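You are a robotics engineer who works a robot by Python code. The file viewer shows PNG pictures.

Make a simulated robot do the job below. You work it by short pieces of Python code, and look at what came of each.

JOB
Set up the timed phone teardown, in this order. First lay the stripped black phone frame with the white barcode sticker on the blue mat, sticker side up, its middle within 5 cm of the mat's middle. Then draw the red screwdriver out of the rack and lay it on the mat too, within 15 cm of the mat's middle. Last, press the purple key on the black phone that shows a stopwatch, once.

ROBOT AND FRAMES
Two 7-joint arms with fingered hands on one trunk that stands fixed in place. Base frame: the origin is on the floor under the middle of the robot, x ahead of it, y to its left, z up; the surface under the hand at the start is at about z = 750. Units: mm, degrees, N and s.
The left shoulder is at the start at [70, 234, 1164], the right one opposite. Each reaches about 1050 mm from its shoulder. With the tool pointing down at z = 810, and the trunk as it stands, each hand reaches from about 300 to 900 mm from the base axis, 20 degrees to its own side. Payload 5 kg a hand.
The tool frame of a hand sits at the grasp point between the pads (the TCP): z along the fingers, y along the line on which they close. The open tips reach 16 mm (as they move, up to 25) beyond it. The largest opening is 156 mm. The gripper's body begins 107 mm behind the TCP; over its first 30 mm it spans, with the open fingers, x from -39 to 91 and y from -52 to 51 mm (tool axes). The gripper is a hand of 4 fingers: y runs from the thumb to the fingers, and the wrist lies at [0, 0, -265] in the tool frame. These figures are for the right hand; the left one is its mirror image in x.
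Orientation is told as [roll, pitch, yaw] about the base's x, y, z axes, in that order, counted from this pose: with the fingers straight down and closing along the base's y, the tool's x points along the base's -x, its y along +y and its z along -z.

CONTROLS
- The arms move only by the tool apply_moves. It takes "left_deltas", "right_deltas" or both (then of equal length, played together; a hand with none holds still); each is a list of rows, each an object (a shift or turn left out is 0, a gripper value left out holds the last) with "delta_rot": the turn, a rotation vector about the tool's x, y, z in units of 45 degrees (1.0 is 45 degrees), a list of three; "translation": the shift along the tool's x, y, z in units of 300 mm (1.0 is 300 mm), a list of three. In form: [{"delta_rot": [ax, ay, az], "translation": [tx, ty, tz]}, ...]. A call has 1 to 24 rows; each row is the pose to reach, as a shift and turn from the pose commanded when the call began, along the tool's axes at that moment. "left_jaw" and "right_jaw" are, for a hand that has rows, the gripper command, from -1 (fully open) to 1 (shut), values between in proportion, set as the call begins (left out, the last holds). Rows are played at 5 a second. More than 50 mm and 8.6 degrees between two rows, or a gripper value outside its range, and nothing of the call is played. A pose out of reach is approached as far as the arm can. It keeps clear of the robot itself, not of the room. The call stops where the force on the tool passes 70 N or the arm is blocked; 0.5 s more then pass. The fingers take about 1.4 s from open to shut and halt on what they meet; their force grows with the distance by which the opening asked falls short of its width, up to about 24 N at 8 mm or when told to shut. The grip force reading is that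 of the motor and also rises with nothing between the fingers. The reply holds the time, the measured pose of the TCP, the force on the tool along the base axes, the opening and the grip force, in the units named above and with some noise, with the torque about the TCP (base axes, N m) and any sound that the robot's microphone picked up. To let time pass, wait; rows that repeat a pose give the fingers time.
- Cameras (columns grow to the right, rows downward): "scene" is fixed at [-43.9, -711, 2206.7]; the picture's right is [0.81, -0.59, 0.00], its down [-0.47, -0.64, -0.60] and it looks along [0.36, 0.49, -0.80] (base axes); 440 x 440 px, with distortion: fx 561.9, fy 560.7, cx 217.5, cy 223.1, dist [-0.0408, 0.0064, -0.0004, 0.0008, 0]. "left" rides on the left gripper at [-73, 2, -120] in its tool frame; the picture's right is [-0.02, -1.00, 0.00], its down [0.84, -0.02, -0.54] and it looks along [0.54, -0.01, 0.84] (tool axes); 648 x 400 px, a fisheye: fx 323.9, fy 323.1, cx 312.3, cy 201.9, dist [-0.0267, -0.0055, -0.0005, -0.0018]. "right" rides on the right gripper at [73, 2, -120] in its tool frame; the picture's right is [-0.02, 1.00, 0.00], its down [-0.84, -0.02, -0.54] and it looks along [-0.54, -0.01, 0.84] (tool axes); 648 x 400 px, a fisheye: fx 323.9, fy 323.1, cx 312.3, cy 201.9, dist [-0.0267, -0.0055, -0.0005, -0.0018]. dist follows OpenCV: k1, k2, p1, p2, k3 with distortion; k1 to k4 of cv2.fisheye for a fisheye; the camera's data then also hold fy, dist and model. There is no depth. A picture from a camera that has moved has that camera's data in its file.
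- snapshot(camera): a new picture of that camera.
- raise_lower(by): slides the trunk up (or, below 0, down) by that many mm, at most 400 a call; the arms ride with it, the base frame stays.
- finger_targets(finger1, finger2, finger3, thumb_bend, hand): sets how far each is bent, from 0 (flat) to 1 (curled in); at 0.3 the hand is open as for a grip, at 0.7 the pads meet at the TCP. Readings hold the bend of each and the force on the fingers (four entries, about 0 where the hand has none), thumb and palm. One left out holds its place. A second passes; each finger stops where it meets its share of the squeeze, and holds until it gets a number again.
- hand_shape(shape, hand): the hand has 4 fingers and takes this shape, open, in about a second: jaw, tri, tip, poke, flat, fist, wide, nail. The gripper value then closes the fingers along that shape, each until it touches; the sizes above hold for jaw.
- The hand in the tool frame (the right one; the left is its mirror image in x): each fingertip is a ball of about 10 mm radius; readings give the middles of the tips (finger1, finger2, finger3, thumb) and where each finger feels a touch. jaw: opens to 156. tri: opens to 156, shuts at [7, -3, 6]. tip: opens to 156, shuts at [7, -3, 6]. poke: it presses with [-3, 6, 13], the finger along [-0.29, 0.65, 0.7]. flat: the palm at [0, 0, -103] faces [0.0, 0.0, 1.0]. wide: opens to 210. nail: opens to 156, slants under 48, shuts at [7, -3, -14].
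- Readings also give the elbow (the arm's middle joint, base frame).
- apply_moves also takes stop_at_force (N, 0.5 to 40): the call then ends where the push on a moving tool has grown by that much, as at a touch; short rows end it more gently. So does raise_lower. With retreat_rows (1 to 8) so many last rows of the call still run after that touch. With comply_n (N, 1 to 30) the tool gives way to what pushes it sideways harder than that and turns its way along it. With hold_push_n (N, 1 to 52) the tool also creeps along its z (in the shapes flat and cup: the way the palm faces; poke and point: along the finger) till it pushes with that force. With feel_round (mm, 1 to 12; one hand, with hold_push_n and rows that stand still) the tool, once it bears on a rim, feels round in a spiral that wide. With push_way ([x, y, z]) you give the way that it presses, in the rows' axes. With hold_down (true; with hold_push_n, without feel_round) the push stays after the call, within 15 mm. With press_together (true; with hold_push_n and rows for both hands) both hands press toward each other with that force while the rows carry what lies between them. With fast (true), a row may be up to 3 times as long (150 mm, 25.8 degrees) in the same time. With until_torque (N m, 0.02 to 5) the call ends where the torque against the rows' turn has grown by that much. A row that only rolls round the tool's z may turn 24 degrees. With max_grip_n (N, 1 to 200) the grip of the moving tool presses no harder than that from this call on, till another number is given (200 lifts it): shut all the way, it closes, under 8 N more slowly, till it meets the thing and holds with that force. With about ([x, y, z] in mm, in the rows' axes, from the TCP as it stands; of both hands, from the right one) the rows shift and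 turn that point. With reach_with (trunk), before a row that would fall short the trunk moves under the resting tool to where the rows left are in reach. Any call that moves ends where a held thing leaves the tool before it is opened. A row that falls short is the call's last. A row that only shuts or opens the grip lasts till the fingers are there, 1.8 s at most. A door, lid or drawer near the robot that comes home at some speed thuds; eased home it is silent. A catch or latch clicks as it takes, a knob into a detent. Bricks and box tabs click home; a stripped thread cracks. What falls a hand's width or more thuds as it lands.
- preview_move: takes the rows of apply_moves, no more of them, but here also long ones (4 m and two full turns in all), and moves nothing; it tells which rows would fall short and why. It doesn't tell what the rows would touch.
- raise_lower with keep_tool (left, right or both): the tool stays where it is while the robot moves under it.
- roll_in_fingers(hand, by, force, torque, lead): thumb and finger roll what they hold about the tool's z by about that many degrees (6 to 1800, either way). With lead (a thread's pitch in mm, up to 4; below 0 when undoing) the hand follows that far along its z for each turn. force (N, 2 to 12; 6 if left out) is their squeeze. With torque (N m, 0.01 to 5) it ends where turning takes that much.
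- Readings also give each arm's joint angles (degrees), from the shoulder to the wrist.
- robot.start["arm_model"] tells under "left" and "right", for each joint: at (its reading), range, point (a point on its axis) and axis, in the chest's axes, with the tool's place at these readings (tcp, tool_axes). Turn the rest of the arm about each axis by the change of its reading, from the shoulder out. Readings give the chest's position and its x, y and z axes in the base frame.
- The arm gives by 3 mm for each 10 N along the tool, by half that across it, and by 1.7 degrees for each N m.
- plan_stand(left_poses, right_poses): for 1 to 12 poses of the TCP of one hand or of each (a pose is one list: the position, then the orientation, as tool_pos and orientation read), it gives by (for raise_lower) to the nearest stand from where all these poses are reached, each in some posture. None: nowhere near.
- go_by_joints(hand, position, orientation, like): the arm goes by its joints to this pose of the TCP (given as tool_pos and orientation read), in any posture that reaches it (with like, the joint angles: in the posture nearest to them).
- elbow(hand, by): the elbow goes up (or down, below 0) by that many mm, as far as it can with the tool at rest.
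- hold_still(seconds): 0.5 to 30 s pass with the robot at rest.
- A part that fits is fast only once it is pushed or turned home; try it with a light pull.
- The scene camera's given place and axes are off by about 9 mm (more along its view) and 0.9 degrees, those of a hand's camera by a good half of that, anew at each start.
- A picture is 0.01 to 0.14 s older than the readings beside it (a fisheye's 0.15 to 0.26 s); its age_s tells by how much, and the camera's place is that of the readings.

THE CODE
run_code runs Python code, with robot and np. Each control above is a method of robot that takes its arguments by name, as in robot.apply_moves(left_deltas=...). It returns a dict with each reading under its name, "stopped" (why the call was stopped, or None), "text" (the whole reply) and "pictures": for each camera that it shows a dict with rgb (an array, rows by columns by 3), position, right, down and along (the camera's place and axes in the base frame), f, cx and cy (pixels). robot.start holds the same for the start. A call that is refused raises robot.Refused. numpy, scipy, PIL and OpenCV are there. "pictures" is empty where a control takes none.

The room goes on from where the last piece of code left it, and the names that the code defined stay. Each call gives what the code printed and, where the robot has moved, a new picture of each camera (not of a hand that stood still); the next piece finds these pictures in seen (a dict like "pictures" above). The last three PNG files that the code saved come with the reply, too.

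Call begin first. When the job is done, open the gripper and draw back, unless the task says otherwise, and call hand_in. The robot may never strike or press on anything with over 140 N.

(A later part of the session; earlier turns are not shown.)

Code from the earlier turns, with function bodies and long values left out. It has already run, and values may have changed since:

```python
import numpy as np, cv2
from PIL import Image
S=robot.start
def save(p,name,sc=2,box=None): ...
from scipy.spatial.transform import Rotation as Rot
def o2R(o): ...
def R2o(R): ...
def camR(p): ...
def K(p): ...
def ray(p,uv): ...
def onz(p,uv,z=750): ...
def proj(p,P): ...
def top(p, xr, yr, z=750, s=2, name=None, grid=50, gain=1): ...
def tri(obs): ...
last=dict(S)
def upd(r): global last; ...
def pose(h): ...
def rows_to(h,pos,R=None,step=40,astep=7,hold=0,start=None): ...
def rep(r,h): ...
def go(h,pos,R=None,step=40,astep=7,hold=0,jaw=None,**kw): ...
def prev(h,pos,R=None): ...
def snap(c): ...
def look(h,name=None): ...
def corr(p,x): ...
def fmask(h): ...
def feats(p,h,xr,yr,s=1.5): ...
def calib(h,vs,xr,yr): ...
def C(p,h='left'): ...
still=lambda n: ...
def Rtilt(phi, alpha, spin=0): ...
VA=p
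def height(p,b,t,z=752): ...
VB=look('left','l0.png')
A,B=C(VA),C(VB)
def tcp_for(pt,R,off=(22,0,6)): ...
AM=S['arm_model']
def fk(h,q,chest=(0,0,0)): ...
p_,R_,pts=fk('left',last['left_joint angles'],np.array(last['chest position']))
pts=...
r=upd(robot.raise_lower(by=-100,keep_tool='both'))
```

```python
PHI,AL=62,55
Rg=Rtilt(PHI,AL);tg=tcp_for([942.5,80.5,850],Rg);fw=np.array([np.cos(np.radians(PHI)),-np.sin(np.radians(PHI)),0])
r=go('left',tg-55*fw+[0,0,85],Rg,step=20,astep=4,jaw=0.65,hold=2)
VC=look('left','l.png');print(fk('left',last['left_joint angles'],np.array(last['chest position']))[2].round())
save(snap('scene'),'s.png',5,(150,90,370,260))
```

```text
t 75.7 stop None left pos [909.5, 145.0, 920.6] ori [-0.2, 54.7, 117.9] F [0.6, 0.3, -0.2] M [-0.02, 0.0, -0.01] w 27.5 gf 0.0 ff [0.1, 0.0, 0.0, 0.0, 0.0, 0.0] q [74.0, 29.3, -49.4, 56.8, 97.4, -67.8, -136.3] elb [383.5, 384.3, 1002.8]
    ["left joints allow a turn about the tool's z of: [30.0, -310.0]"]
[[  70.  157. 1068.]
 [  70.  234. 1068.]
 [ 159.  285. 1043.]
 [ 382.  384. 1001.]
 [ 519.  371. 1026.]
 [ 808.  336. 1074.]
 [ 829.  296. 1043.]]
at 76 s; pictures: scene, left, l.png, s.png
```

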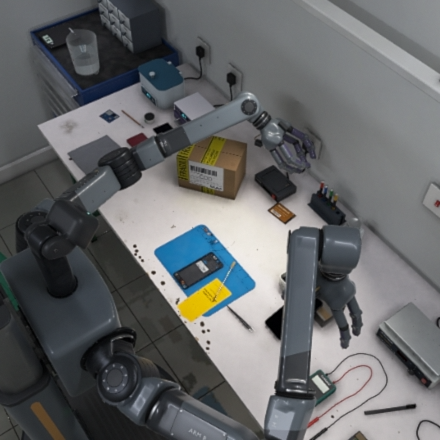

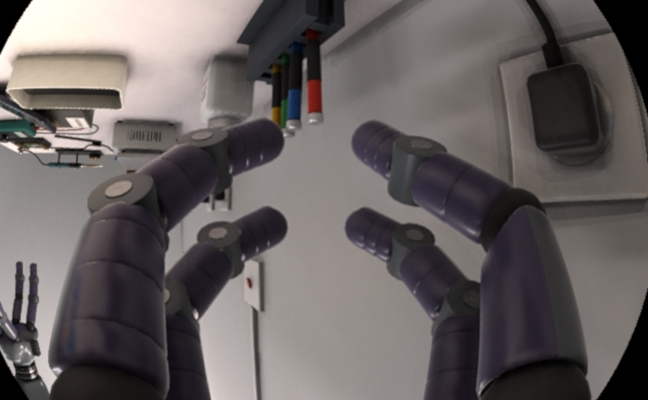

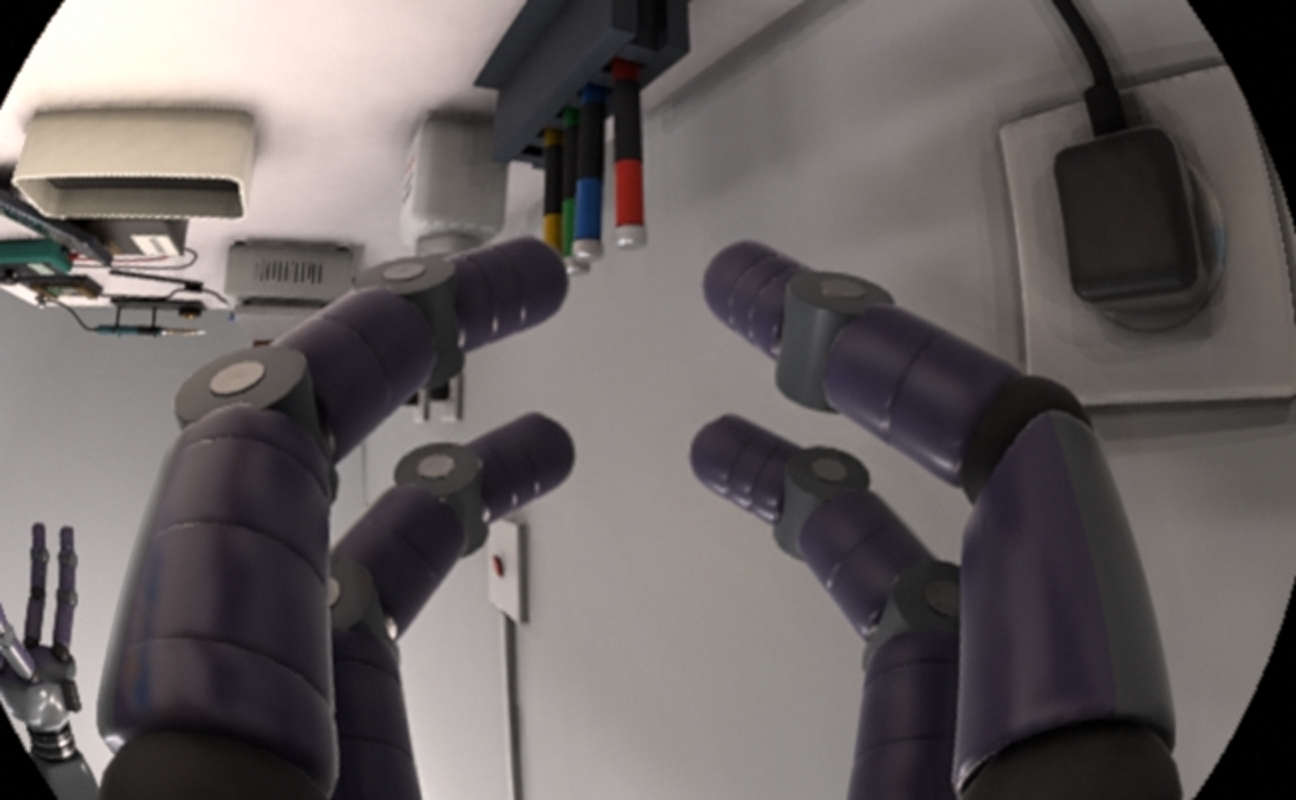

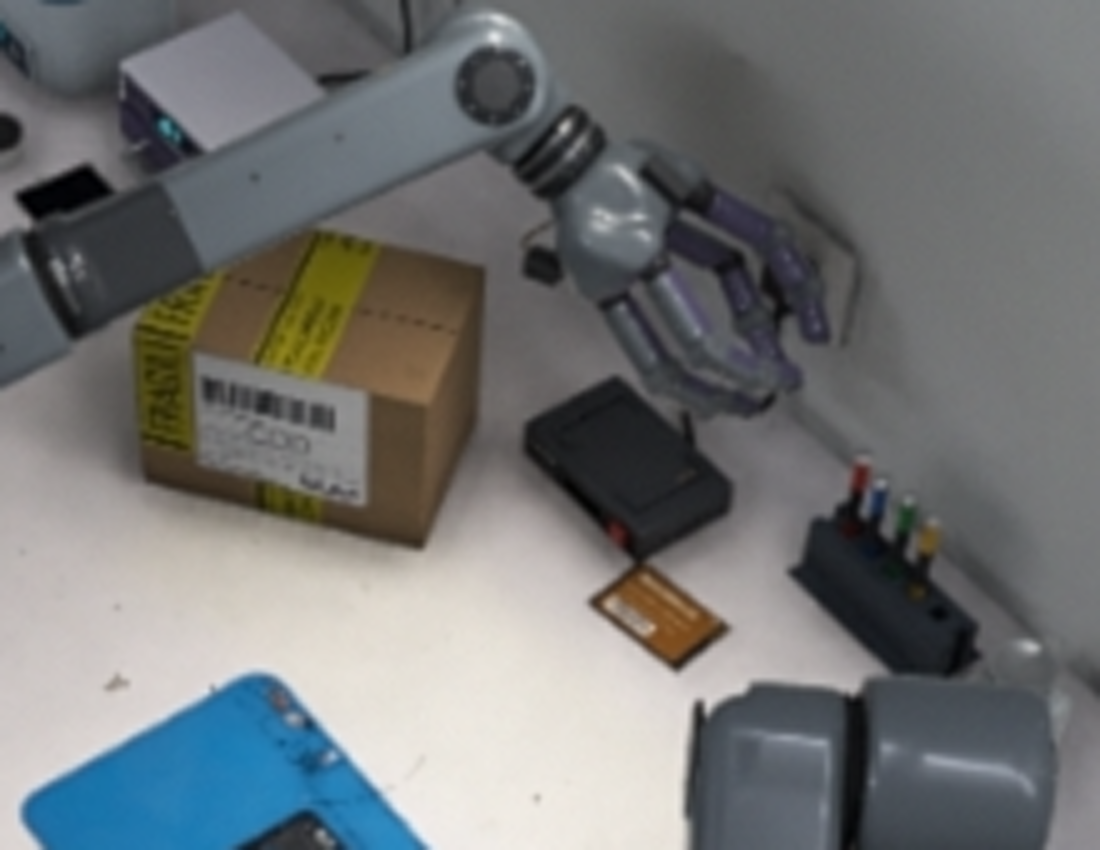

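```python
Cc=C(VC)
print('redtop',tri([(A,(311,287.3)),(B,(342.2,197.7)),(Cc,(315,119.3))]))
print('bluetop',tri([(A,(293.6,284.3)),(B,(320.2,199.3)),(Cc,(293.3,125.5))]))
r=upd(robot.elbow(hand='left',by=80));rep(r,'left')
r=go('left',tg-45*fw+[0,0,25],Rg,step=10,astep=4,hold=2,stop_at_force=5)
VD=look('left');print(fk('left',last['left_joint angles'],np.array(last['chest position']))[2].round())
def overlay(p,pts,name,sc=3,box=(160,0,470,330),h='left',rad=None):
    q=C(p,h);im=cv2.resize(np.ascontiguousarray(p['rgb'][box[1]:box[3],box[0]:box[2]]),None,fx=sc,fy=sc,interpolation=cv2.INTER_CUBIC)
    tips=p['tcp']+np.array(last[h+'_fingertips'])@p['Rt'].T
    for P,rr in [(t,10) for t in tips]+[(t,1) for t in pts]:
        u=(proj(q,P)[0]+0.5-box[:2])*sc-0.5
        cv2.circle(im,(int(round(u[0])),int(round(u[1]))),int(rr*324*sc/np.linalg.norm(P-q['position'])),(0,255,0),1)
    Image.fromarray(im).save(name)
overlay(VD,[np.array([943.2,80.8,864.7]),np.array([938.6,58.8,863.7]),np.array([939.7,79,799.3])],'l.png')
save(snap('scene'),'s.png',5,(150,90,370,260))
```

```text
redtop (array([942.82466447,  80.84390845, 865.27851927]), [array([0.1, 0. ]), array([-0. ,  0.5]), array([-0.3, -0.5])])
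bluetop (array([936.88076631,  59.20760292, 865.13885945]), [array([0.2, 0.1]), array([-0.3,  0.5]), array([-0.2, -0.7])])
t 78.0 stop None left pos [909.3, 145.0, 920.7] ori [-0.1, 54.7, 117.9] F [-0.4, -0.4, -0.5] M [0.03, 0.0, 0.04] w 27.5 gf 0.0 ff [0.0, 0.0, 0.1, 0.0, 0.0, 0.0] q [91.2, 34.0, -84.8, 54.3, 128.1, -56.4, -142.8] elb [381.0, 403.4, 1081.5]
t 81.0 stop None left pos [913.5, 135.2, 858.2] ori [-0.6, 55.1, 117.6] F [-0.4, 0.6, 0.3] M [-0.05, 0.03, 0.02] w 27.5 gf 0.0 ff [0.0, 0.0, 0.0, 0.0, 0.1, 0.0] q [87.1, 32.2, -85.2, 52.1, 129.5, -53.2, -147.2] elb [387.0, 391.5, 1050.8]
    ["left joints allow a turn about the tool's z of: [30.0, -330.0]"]
[[  70.  157. 1065.]
 [  70.  234. 1065.]
 [ 159.  290. 1061.]
 [ 384.  393. 1052.]
 [ 523.  378. 1052.]
 [ 810.  327. 1010.]
 [ 832.  287.  979.]]
at 82 s; pictures: scene, left, l.png, s.png
```

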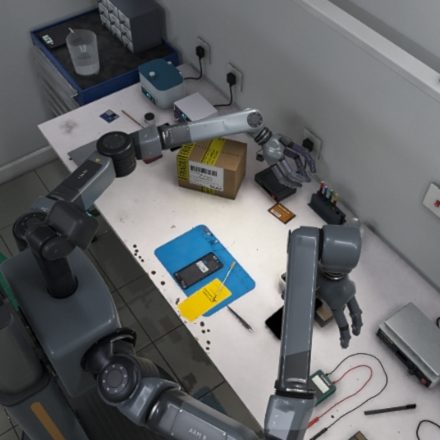

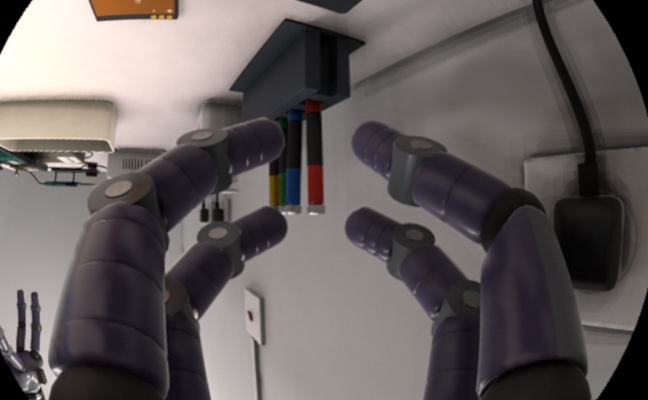

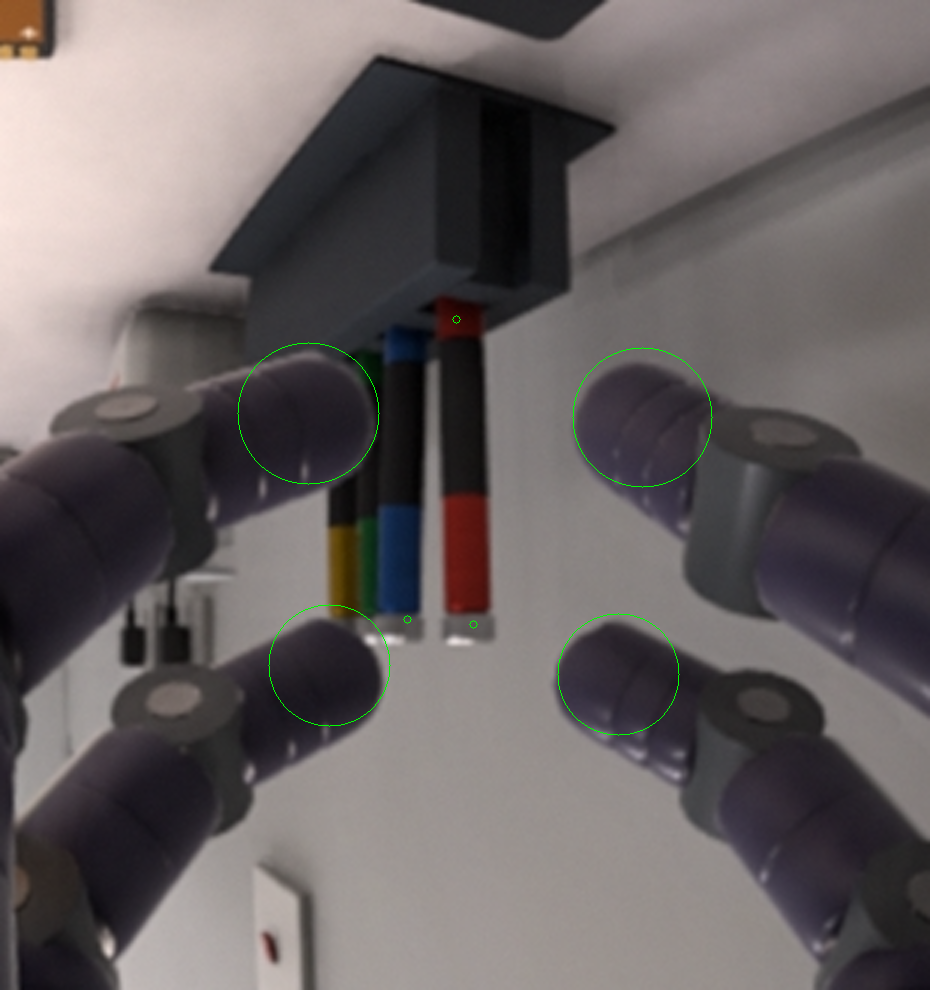

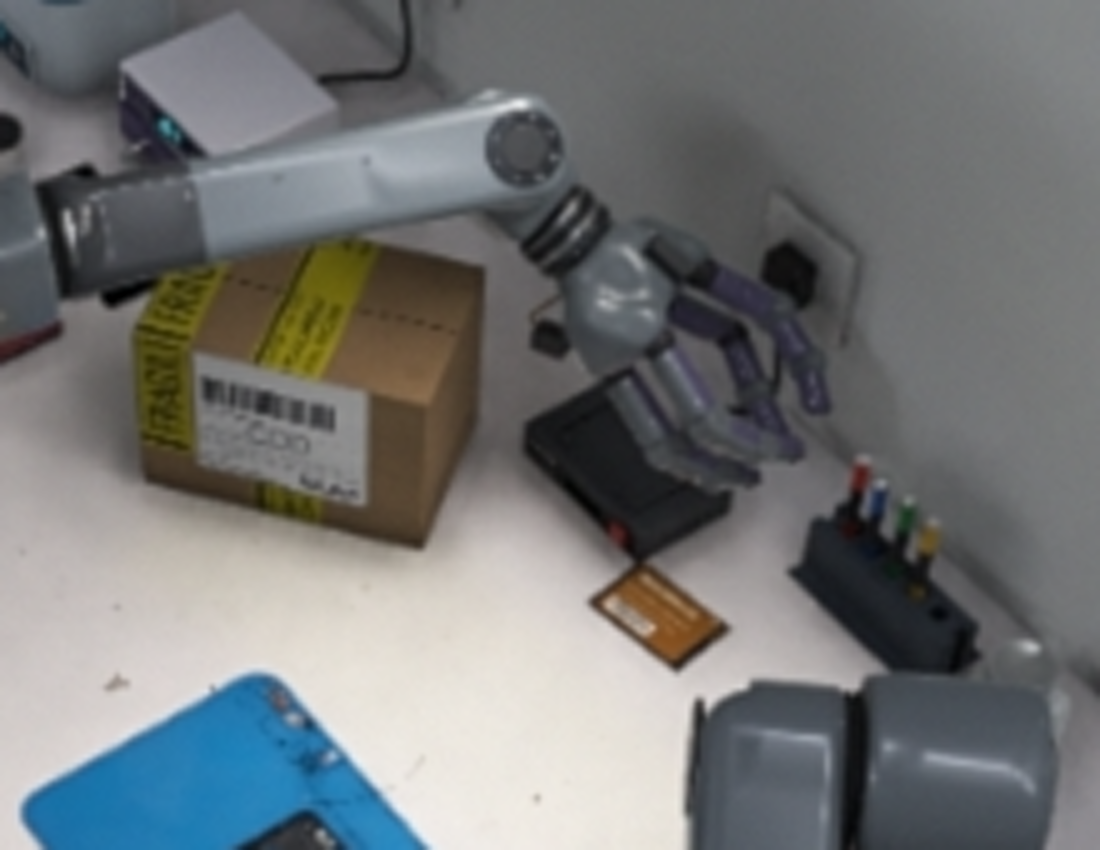

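```python
D=C(VD)
print('redtop',tri([(A,(311,287.3)),(B,(342.2,197.7)),(Cc,(315,119.3)),(D,(315.7,212.3))]))
print('band',tri([(A,(311,270.3)),(B,(341.2,174.7)),(Cc,(313.3,80.8)),(D,(315,165.3))]))
tg=tcp_for([941.5,80.5,851],Rg)
r=go('left',tg-22*fw+[0,0,2],Rg,step=5,hold=2,stop_at_force=3)
VE=look('left');overlay(VE,[np.array([942.5,80.8,865.3])],'l.png')
print((VE['tcp']+np.array(last['left_fingertips'])@VE['Rt'].T).round(1))
```

```text
redtop (array([941.89294814,  81.26634745, 866.31712896]), [array([0.4, 0.3]), array([0.1, 0.8]), array([-1.2,  0.6]), array([ 0. , -2.2])])
band (array([941.38872932,  81.14813922, 838.18102091]), [array([ 0.5, -0.9]), array([-0.3,  0.8]), array([0.1, 1. ]), array([ 0.3, -0.5])])
t 83.5 stop None left pos [920.8, 116.0, 840.2] ori [0.8, 54.9, 118.6] F [1.0, -0.3, 0.1] M [0.02, -0.01, 0.02] w 27.5 gf 0.0 ff [0.0, 0.0, 0.1, 0.1, 0.0, 0.0] q [85.4, 28.1, -84.1, 47.5, 128.7, -53.4, -147.9] elb [393.9, 373.0, 1046.1]
    ["left joints allow a turn about the tool's z of: [20.0, -330.0]"]
[[896.2 111.2 818.9]
 [908.9  89.4 854.5]
 [949.9 111.9 855.1]
 [937.4 133.1 818.4]]
at 84 s; pictures: scene, left, l.png
```

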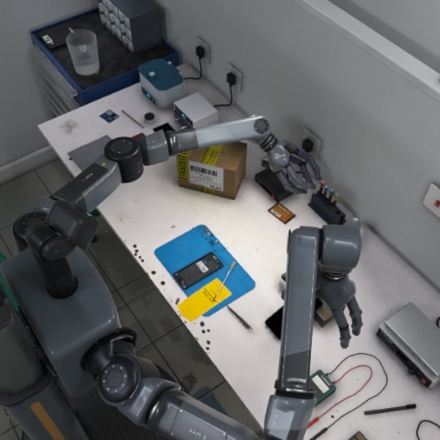

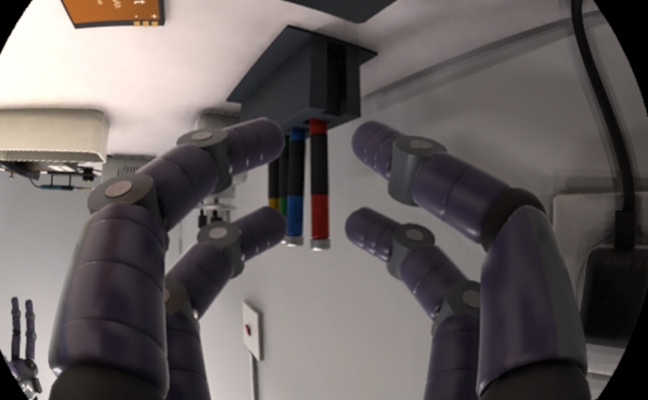

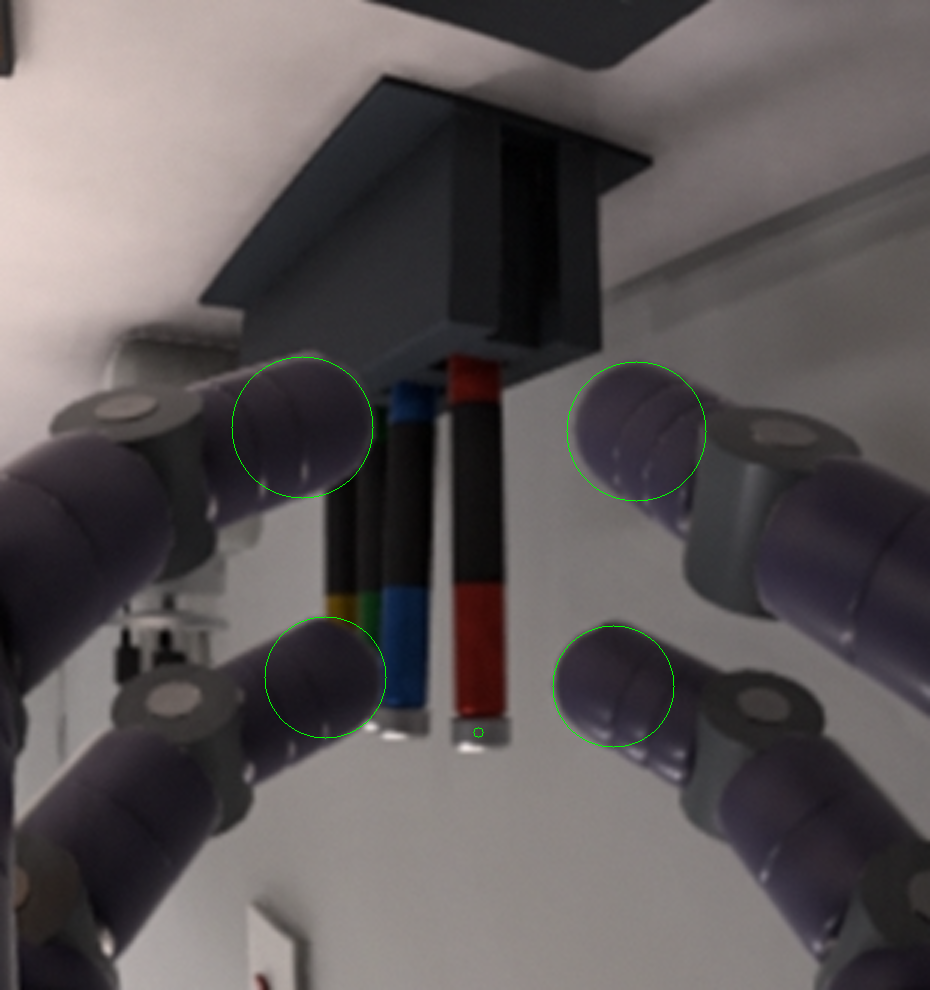

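```python
tg=tcp_for([941.5,81.3,850.5],Rg)
r=go('left',tg,Rg,step=4,hold=2,stop_at_force=3)
r=upd(robot.hold_still(seconds=0.5))
print('err',pose('left')[0]-tg)
if np.linalg.norm(pose('left')[0]-tg)>1.2 and not r['stopped']:
    p0=pose('left')[0]
    r=go('left',p0+0.7*(tg-p0),Rg,step=2,hold=2,stop_at_force=3)
VF=look('left');overlay(VF,[np.array([942,81.2,866])],'l.png')
T=(VF['tcp']+np.array(last['left_fingertips'])@VF['Rt'].T);print(T.round(1),(T[1]+T[2])/2)
save(snap('scene'),'s.png',8,(270,140,370,240))
```

```text
t 86.0 stop None left pos [934.8, 95.3, 836.9] ori [-0.3, 55.1, 117.6] F [-0.1, 0.1, -0.2] M [-0.02, 0.0, 0.03] w 27.5 gf 0.0 ff [0.1, 0.0, 0.0, 0.0, 0.0, 0.1] q [86.7, 22.9, -86.2, 40.7, 131.5, -53.5, -150.4] elb [403.7, 338.9, 1041.8]
    ["left joints allow a turn about the tool's z of: [20.0, -330.0]"]
err [ 1.53152371 -1.5812445   0.67988636]
t 87.3 stop None left pos [932.9, 96.5, 835.6] ori [-0.3, 55.0, 118.3] F [-0.6, 0.5, 0.2] M [0.03, 0.0, -0.01] w 27.5 gf 0.0 ff [0.0, 0.0, 0.0, 0.0, 0.1, 0.0] q [86.7, 24.0, -86.8, 42.7, 131.3, -52.4, -149.3] elb [404.4, 345.5, 1045.4]
    ["left joints allow a turn about the tool's z of: [20.0, -330.0]"]
[[908.5  91.9 814. ]
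 [921.1  70.1 849.7]
 [961.8  93.  850.8]
 [949.4 114.2 814. ]] [941.40076376  81.50429827 850.26671962]
at 88 s; pictures: scene, left, l.png, s.png
```

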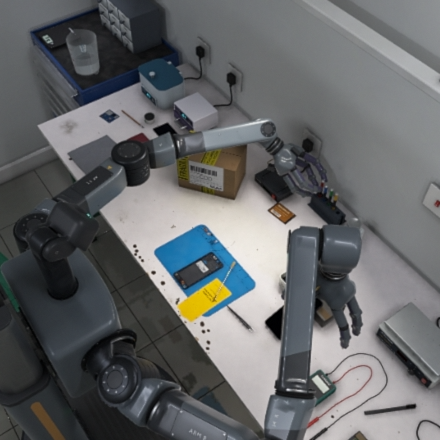

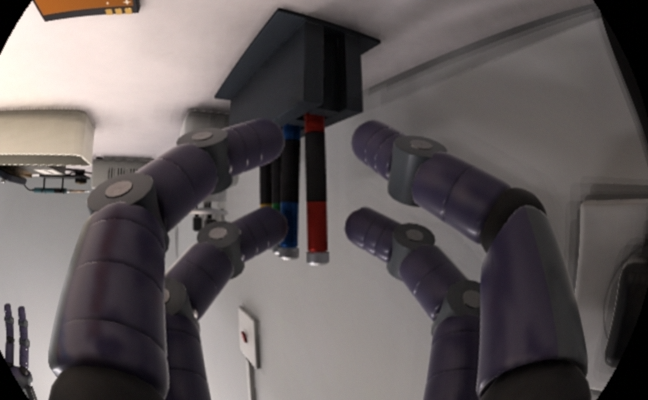

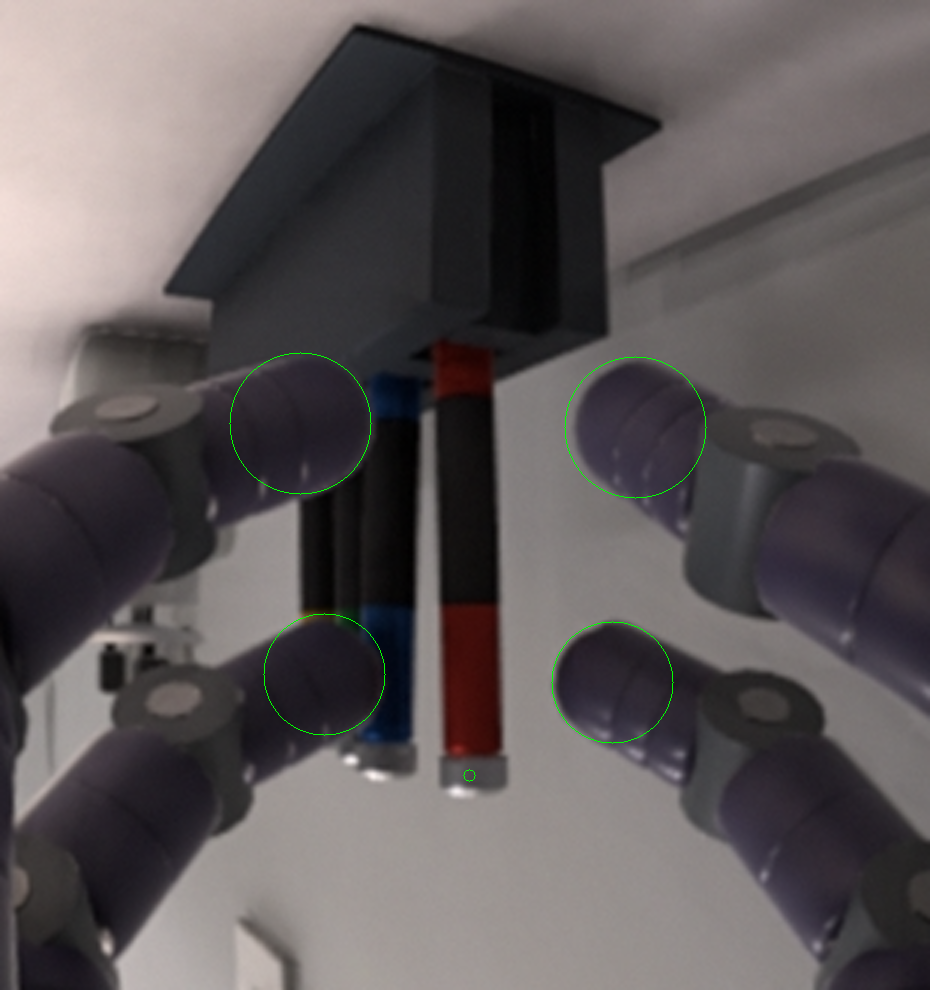

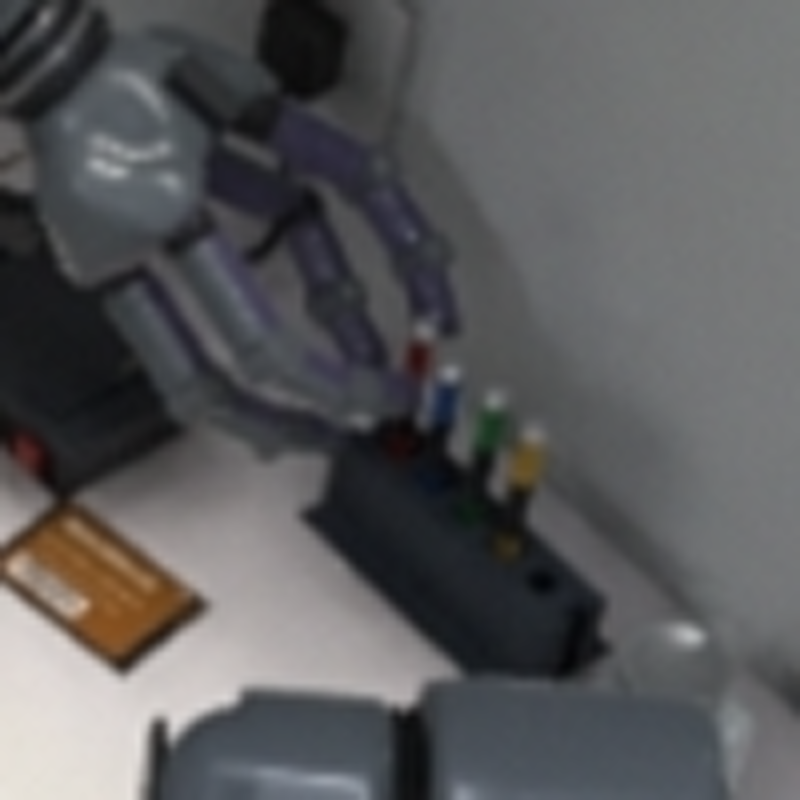

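```python
r=upd(robot.apply_moves(left_deltas=still(6),left_jaw=1.0,max_grip_n=7));rep(r,'left');print(r['left_fingertips'],r.get('left_touch'))
VG=look('left');overlay(VG,[],'l.png');rep(last,'left');print(last['left_fingertips'],last.get('left_touch'))
save(snap('scene'),'s.png',8,(270,140,370,240))
```

```text
t 90.1 stop None left pos [932.9, 96.7, 835.5] ori [-0.2, 55.0, 118.3] F [-0.2, 0.8, 0.0] M [-0.02, -0.02, -0.01] w 1.3 gf 6.7 ff [0.0, 6.5, 6.4, 0.0, 0.0, 0.0] q [86.7, 24.0, -86.8, 42.7, 131.3, -52.4, -149.3] elb [404.4, 345.5, 1045.4]
    ["left joints allow a turn about the tool's z of: [20.0, -330.0]"]
[[-21.7, 8.1, 5.4], [22.7, 13.9, 6.9], [21.9, -9.7, 6.3], [-22.5, -7.3, 4.4]] [None, [23.7, 7.9, 7.1], [21.5, -2.8, 6.4], None]
t 90.7 stop None left pos [932.9, 96.6, 835.5] ori [-0.2, 55.0, 118.3] F [-1.0, 0.9, 0.3] M [0.0, -0.01, -0.02] w 1.3 gf 7.2 ff [0.1, 6.4, 6.5, 0.1, 0.0, 0.0] q [86.7, 24.0, -86.8, 42.7, 131.3, -52.4, -149.3] elb [404.4, 345.5, 1045.4]
[[-21.7, 8.1, 5.4], [22.7, 13.9, 6.9], [21.9, -9.7, 6.3], [-22.5, -7.3, 4.4]] [None, [23.1, 6.9, 7.2], [22.9, -2.9, 5.8], None]
at 91 s; pictures: scene, left, l.png, s.png
```

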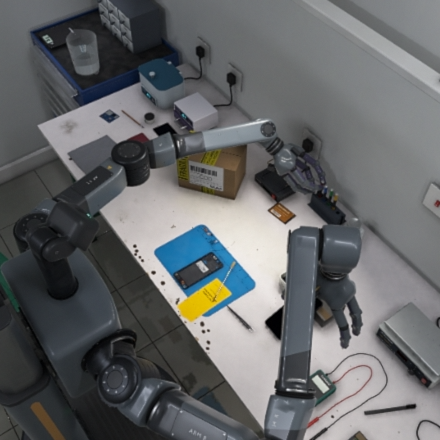

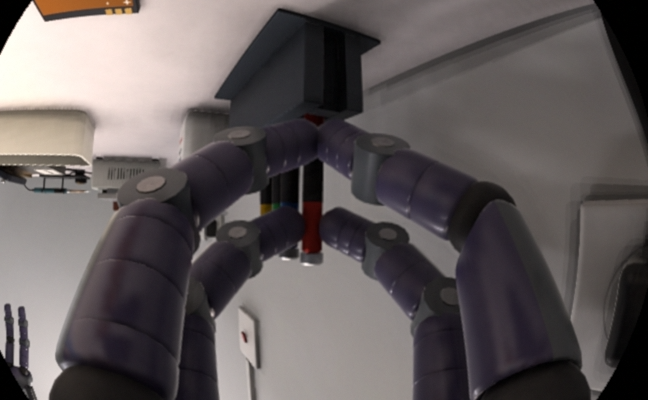

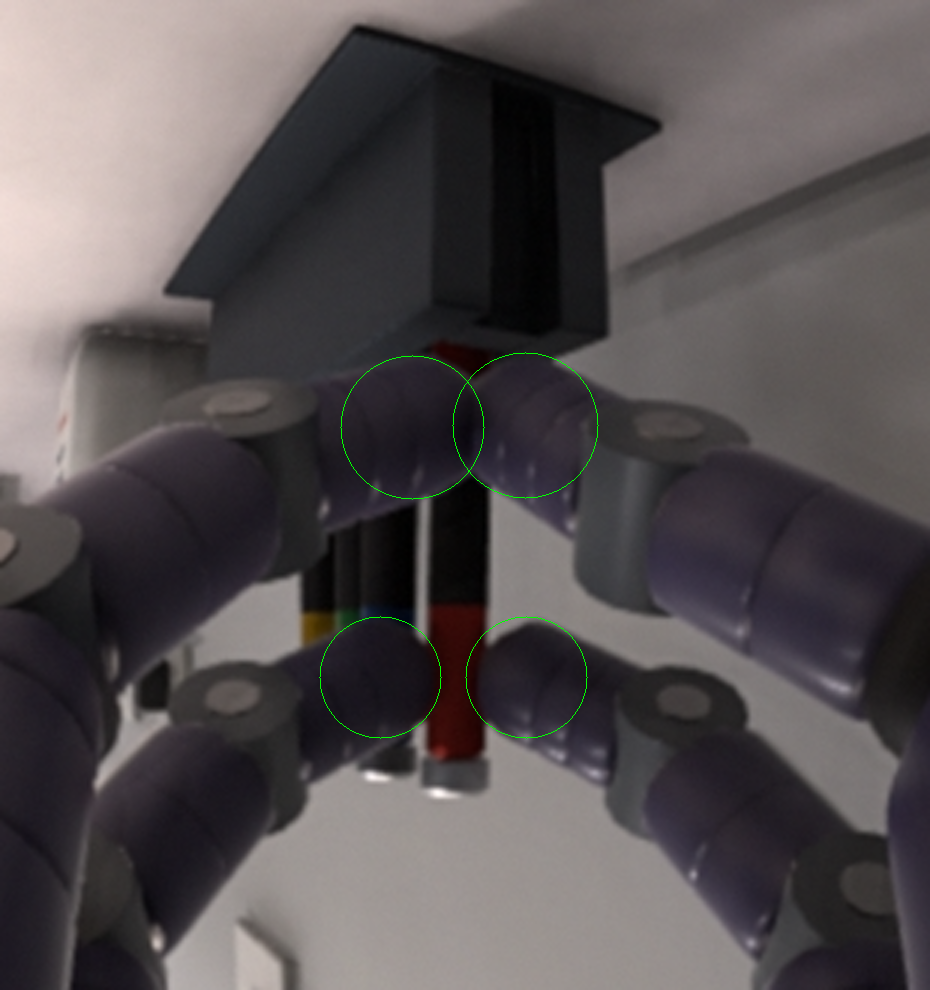

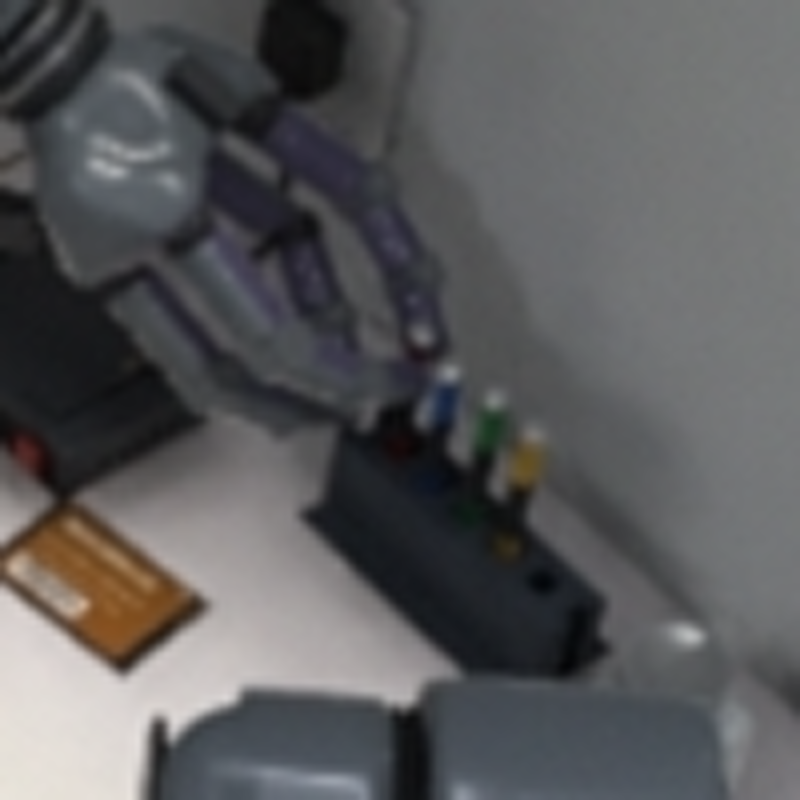

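```python
pg=pose('left')[0].copy()
r=go('left',pg+[0,0,25],Rg,step=3,stop_at_force=4)
VH=look('left');overlay(VH,[],'l.png');rep(last,'left');print(last['left_fingertips'],last.get('left_touch'))
save(snap('scene'),'s.png',8,(270,140,370,240))
```

```text
t 92.9 stop None left pos [932.9, 97.9, 860.6] ori [-0.3, 55.1, 117.7] F [0.9, 0.1, -0.3] M [0.02, 0.01, -0.03] w 1.2 gf 7.2 ff [0.0, 6.3, 6.4, 0.0, 0.0, 0.1] q [88.2, 24.3, -86.0, 43.2, 130.3, -54.0, -147.9] elb [404.8, 347.5, 1054.6]
    ["left joints allow a turn about the tool's z of: [20.0, -330.0]"]
t 93.6 stop None left pos [932.9, 97.6, 860.3] ori [-0.2, 55.1, 117.7] F [0.1, -0.3, 0.4] M [-0.01, -0.01, 0.02] w 1.2 gf 6.7 ff [0.1, 6.3, 6.3, 0.0, 0.0, 0.0] q [88.2, 24.3, -85.9, 43.2, 130.4, -54.1, -147.9] elb [404.8, 347.5, 1054.6]
[[-21.7, 8.1, 5.4], [22.7, 13.9, 6.9], [21.9, -9.7, 6.3], [-22.5, -7.3, 4.4]] [None, [23.2, 6.4, 7.5], [21.8, -2.1, 5.3], None]
at 94 s; pictures: scene, left, l.png, s.png
```

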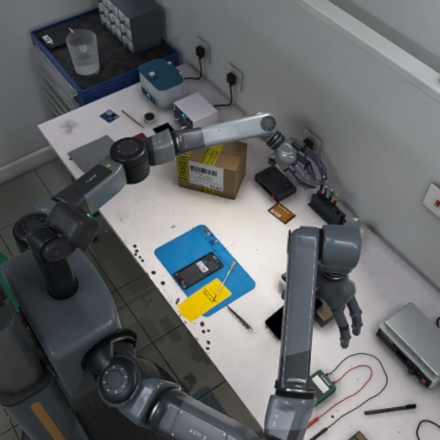

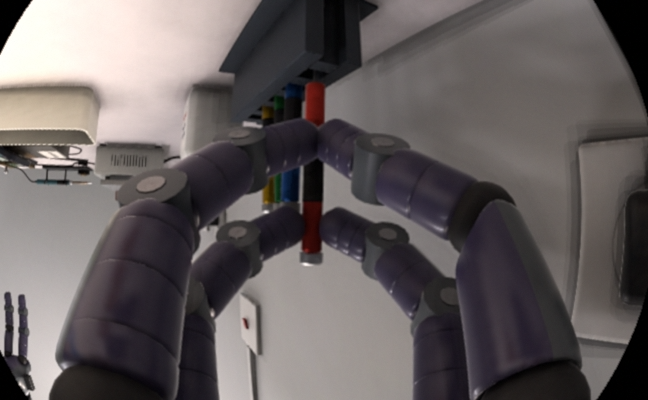

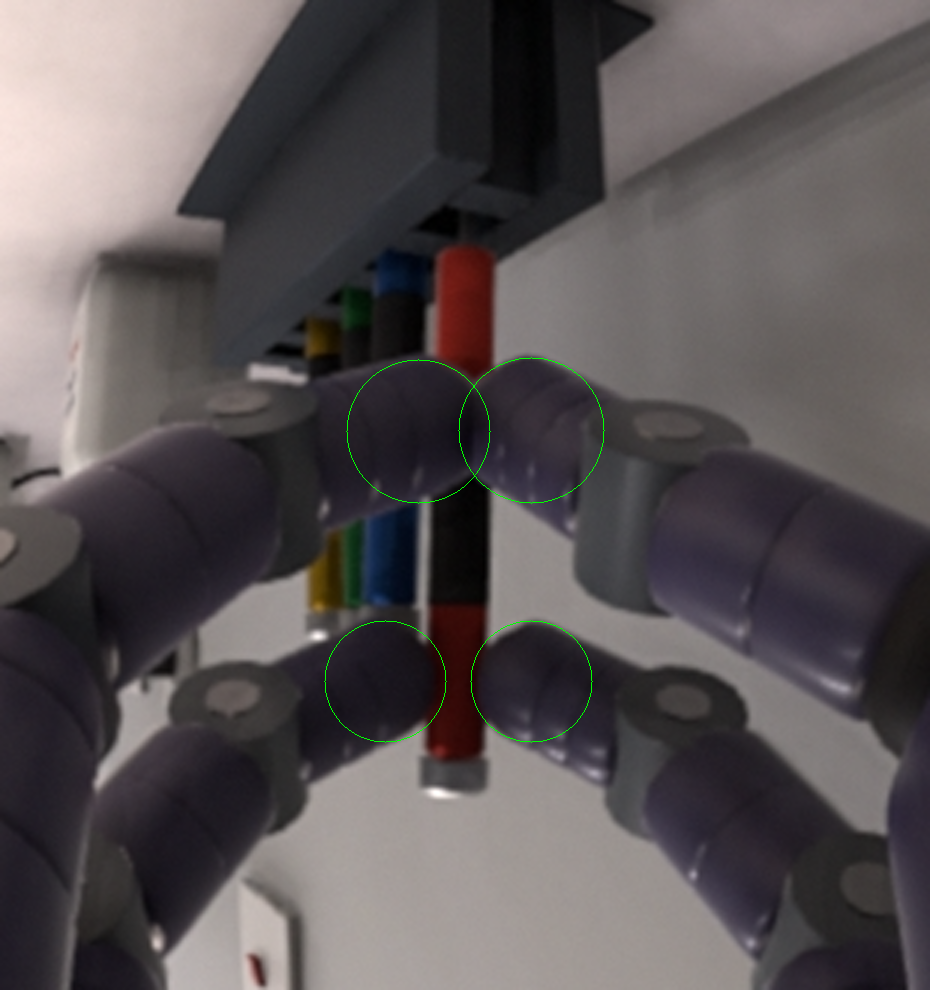

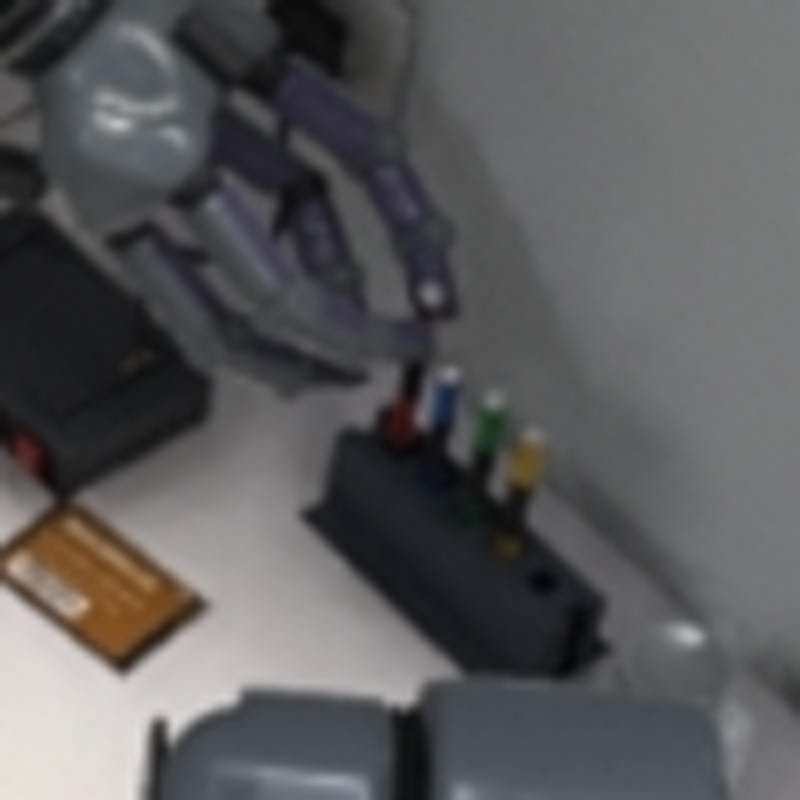

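```python
r=go('left',pg+[0,0,75],Rg,step=4,stop_at_force=4)
VI=look('left');overlay(VI,[],'l.png');rep(last,'left');print(last['left_fingertips'],last.get('left_touch'))
save(snap('scene'),'s.png',8,(270,140,370,240))
```

```text
t 96.7 stop None left pos [933.4, 95.9, 909.8] ori [0.2, 54.7, 118.0] F [0.3, -0.4, 0.5] M [-0.03, 0.0, -0.02] w 1.2 gf 7.3 ff [0.0, 6.3, 6.4, 0.1, 0.1, 0.0] q [93.1, 24.1, -87.9, 42.9, 131.5, -56.7, -144.8] elb [405.3, 348.3, 1075.3]
    ["left joints allow a turn about the tool's z of: [30.0, -320.0]"]
t 97.4 stop None left pos [933.2, 95.9, 910.0] ori [0.2, 54.7, 118.0] F [0.2, 0.3, 0.8] M [0.01, -0.02, -0.05] w 1.2 gf 6.3 ff [0.0, 6.3, 6.4, 0.0, 0.1, 0.0] q [93.1, 24.0, -87.9, 42.9, 131.5, -56.7, -144.8] elb [405.3, 348.3, 1075.3]
[[-21.7, 8.1, 5.4], [22.7, 13.9, 6.9], [21.9, -9.7, 6.3], [-22.5, -7.3, 4.4]] [None, [23.1, 7.2, 7.4], [22.4, -2.4, 6.5], None]
at 97 s; pictures: scene, left, l.png, s.png
```

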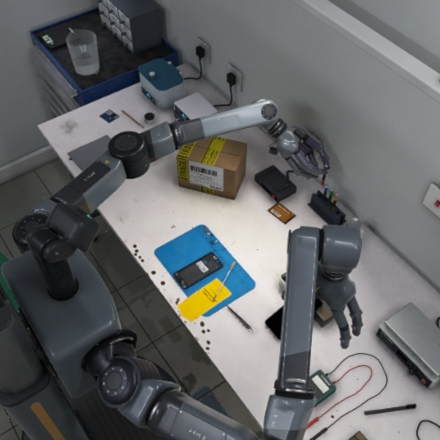

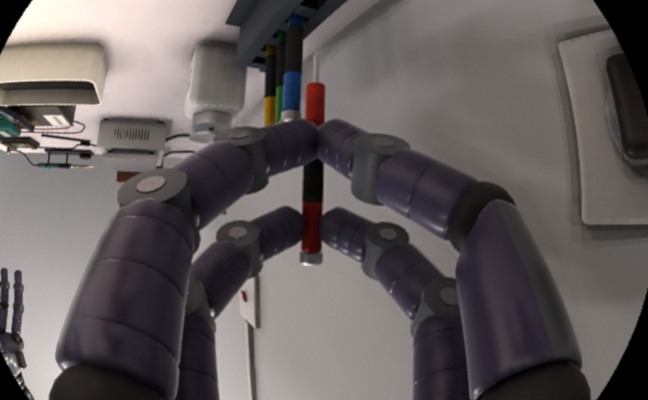

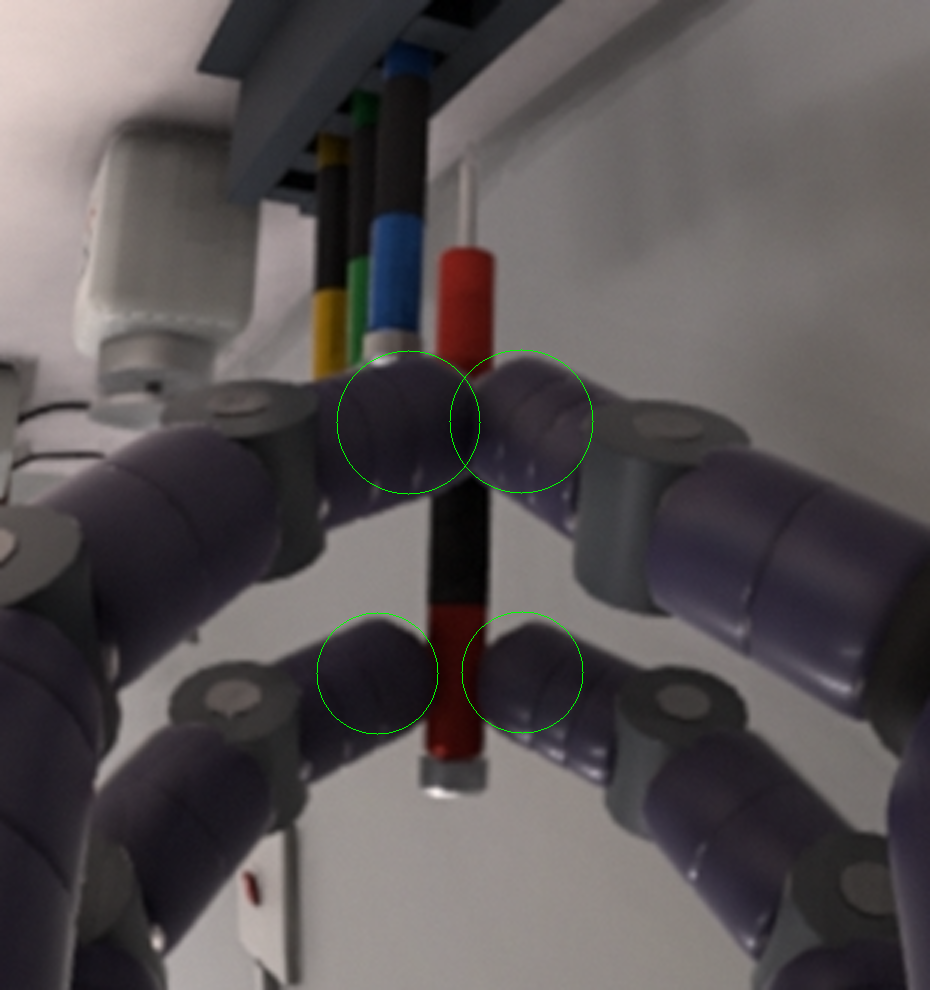

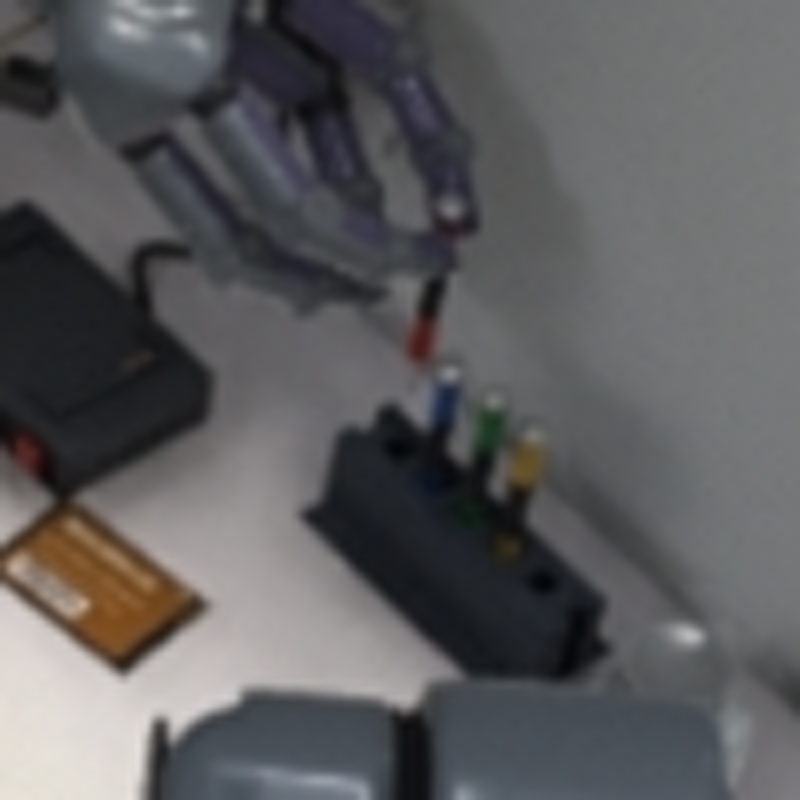

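```python
r=go('left',[900,105,945],Rg,step=8)
r=go('left',[740,110,945],Rtilt(20,25),step=12,astep=3)
r=upd(robot.raise_lower(by=130,keep_tool='both'));rep(r,'left');rep(r,'right')
Rl=Rtilt(0,-35);tl=tcp_for([500,174,767],Rl,(22,2,6));print(tl)
prev('left',tl+[0,0,80],Rl)
p=look('left');overlay(p,[],'l.png')
```

```text
t 99.1 stop None left pos [900.9, 105.6, 943.2] ori [0.3, 55.0, 118.3] F [0.2, -0.3, -0.7] M [0.01, -0.02, -0.04] w 1.2 gf 6.9 ff [0.0, 6.3, 6.4, 0.0, 0.1, 0.1] q [96.3, 33.9, -89.7, 59.2, 129.9, -53.5, -137.4] elb [375.6, 403.6, 1091.4]
    ["left joints allow a turn about the tool's z of: [40.0, -320.0]"]
t 103.3 stop None left pos [739.1, 110.5, 946.9] ori [-0.3, 25.2, 160.1] F [0.3, 0.3, 0.0] M [0.03, 0.0, 0.01] w 1.2 gf 7.1 ff [0.1, 6.4, 6.3, 0.1, 0.0, 0.1] q [129.8, 38.4, -122.7, 103.6, 102.3, -58.4, -50.4] elb [307.9, 429.2, 1234.9]
    ["left joints allow a turn about the tool's z of: [120.0, -230.0]"]
t 106.0 stop None left pos [738.8, 110.7, 945.4] ori [-0.1, 25.3, 160.0] F [0.1, -0.3, -0.6] M [-0.02, 0.01, 0.01] w 1.2 gf 7.2 ff [0.1, 6.3, 6.4, 0.0, 0.0, 0.0] q [122.4, 36.9, -131.1, 106.6, 90.4, -46.0, -42.5] elb [328.8, 425.6, 1333.4]
t 106.0 stop None right pos [519.3, -340.8, 1059.3] ori [0.0, -0.1, 10.0] F [0.7, 0.6, 0.1] M [0.04, 0.0, -0.04] w 155.9 gf 0.1 ff [0.0, 0.1, 0.0, 0.0, 0.0, 0.0] q [109.9, 78.9, -91.6, 124.3, 103.5, -102.5, -53.2] elb [163.7, -571.7, 1219.8]
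[485.42011364 176.         784.53359387]
every row is in reach
left fingertips at the last pose, as now bent (base frame): [[465.0, 168.0, 875.0], [501.0, 162.0, 849.0], [501.0, 186.0, 849.0], [465.0, 183.0, 875.0]]
at 107 s; pictures: scene, left, l.png
```

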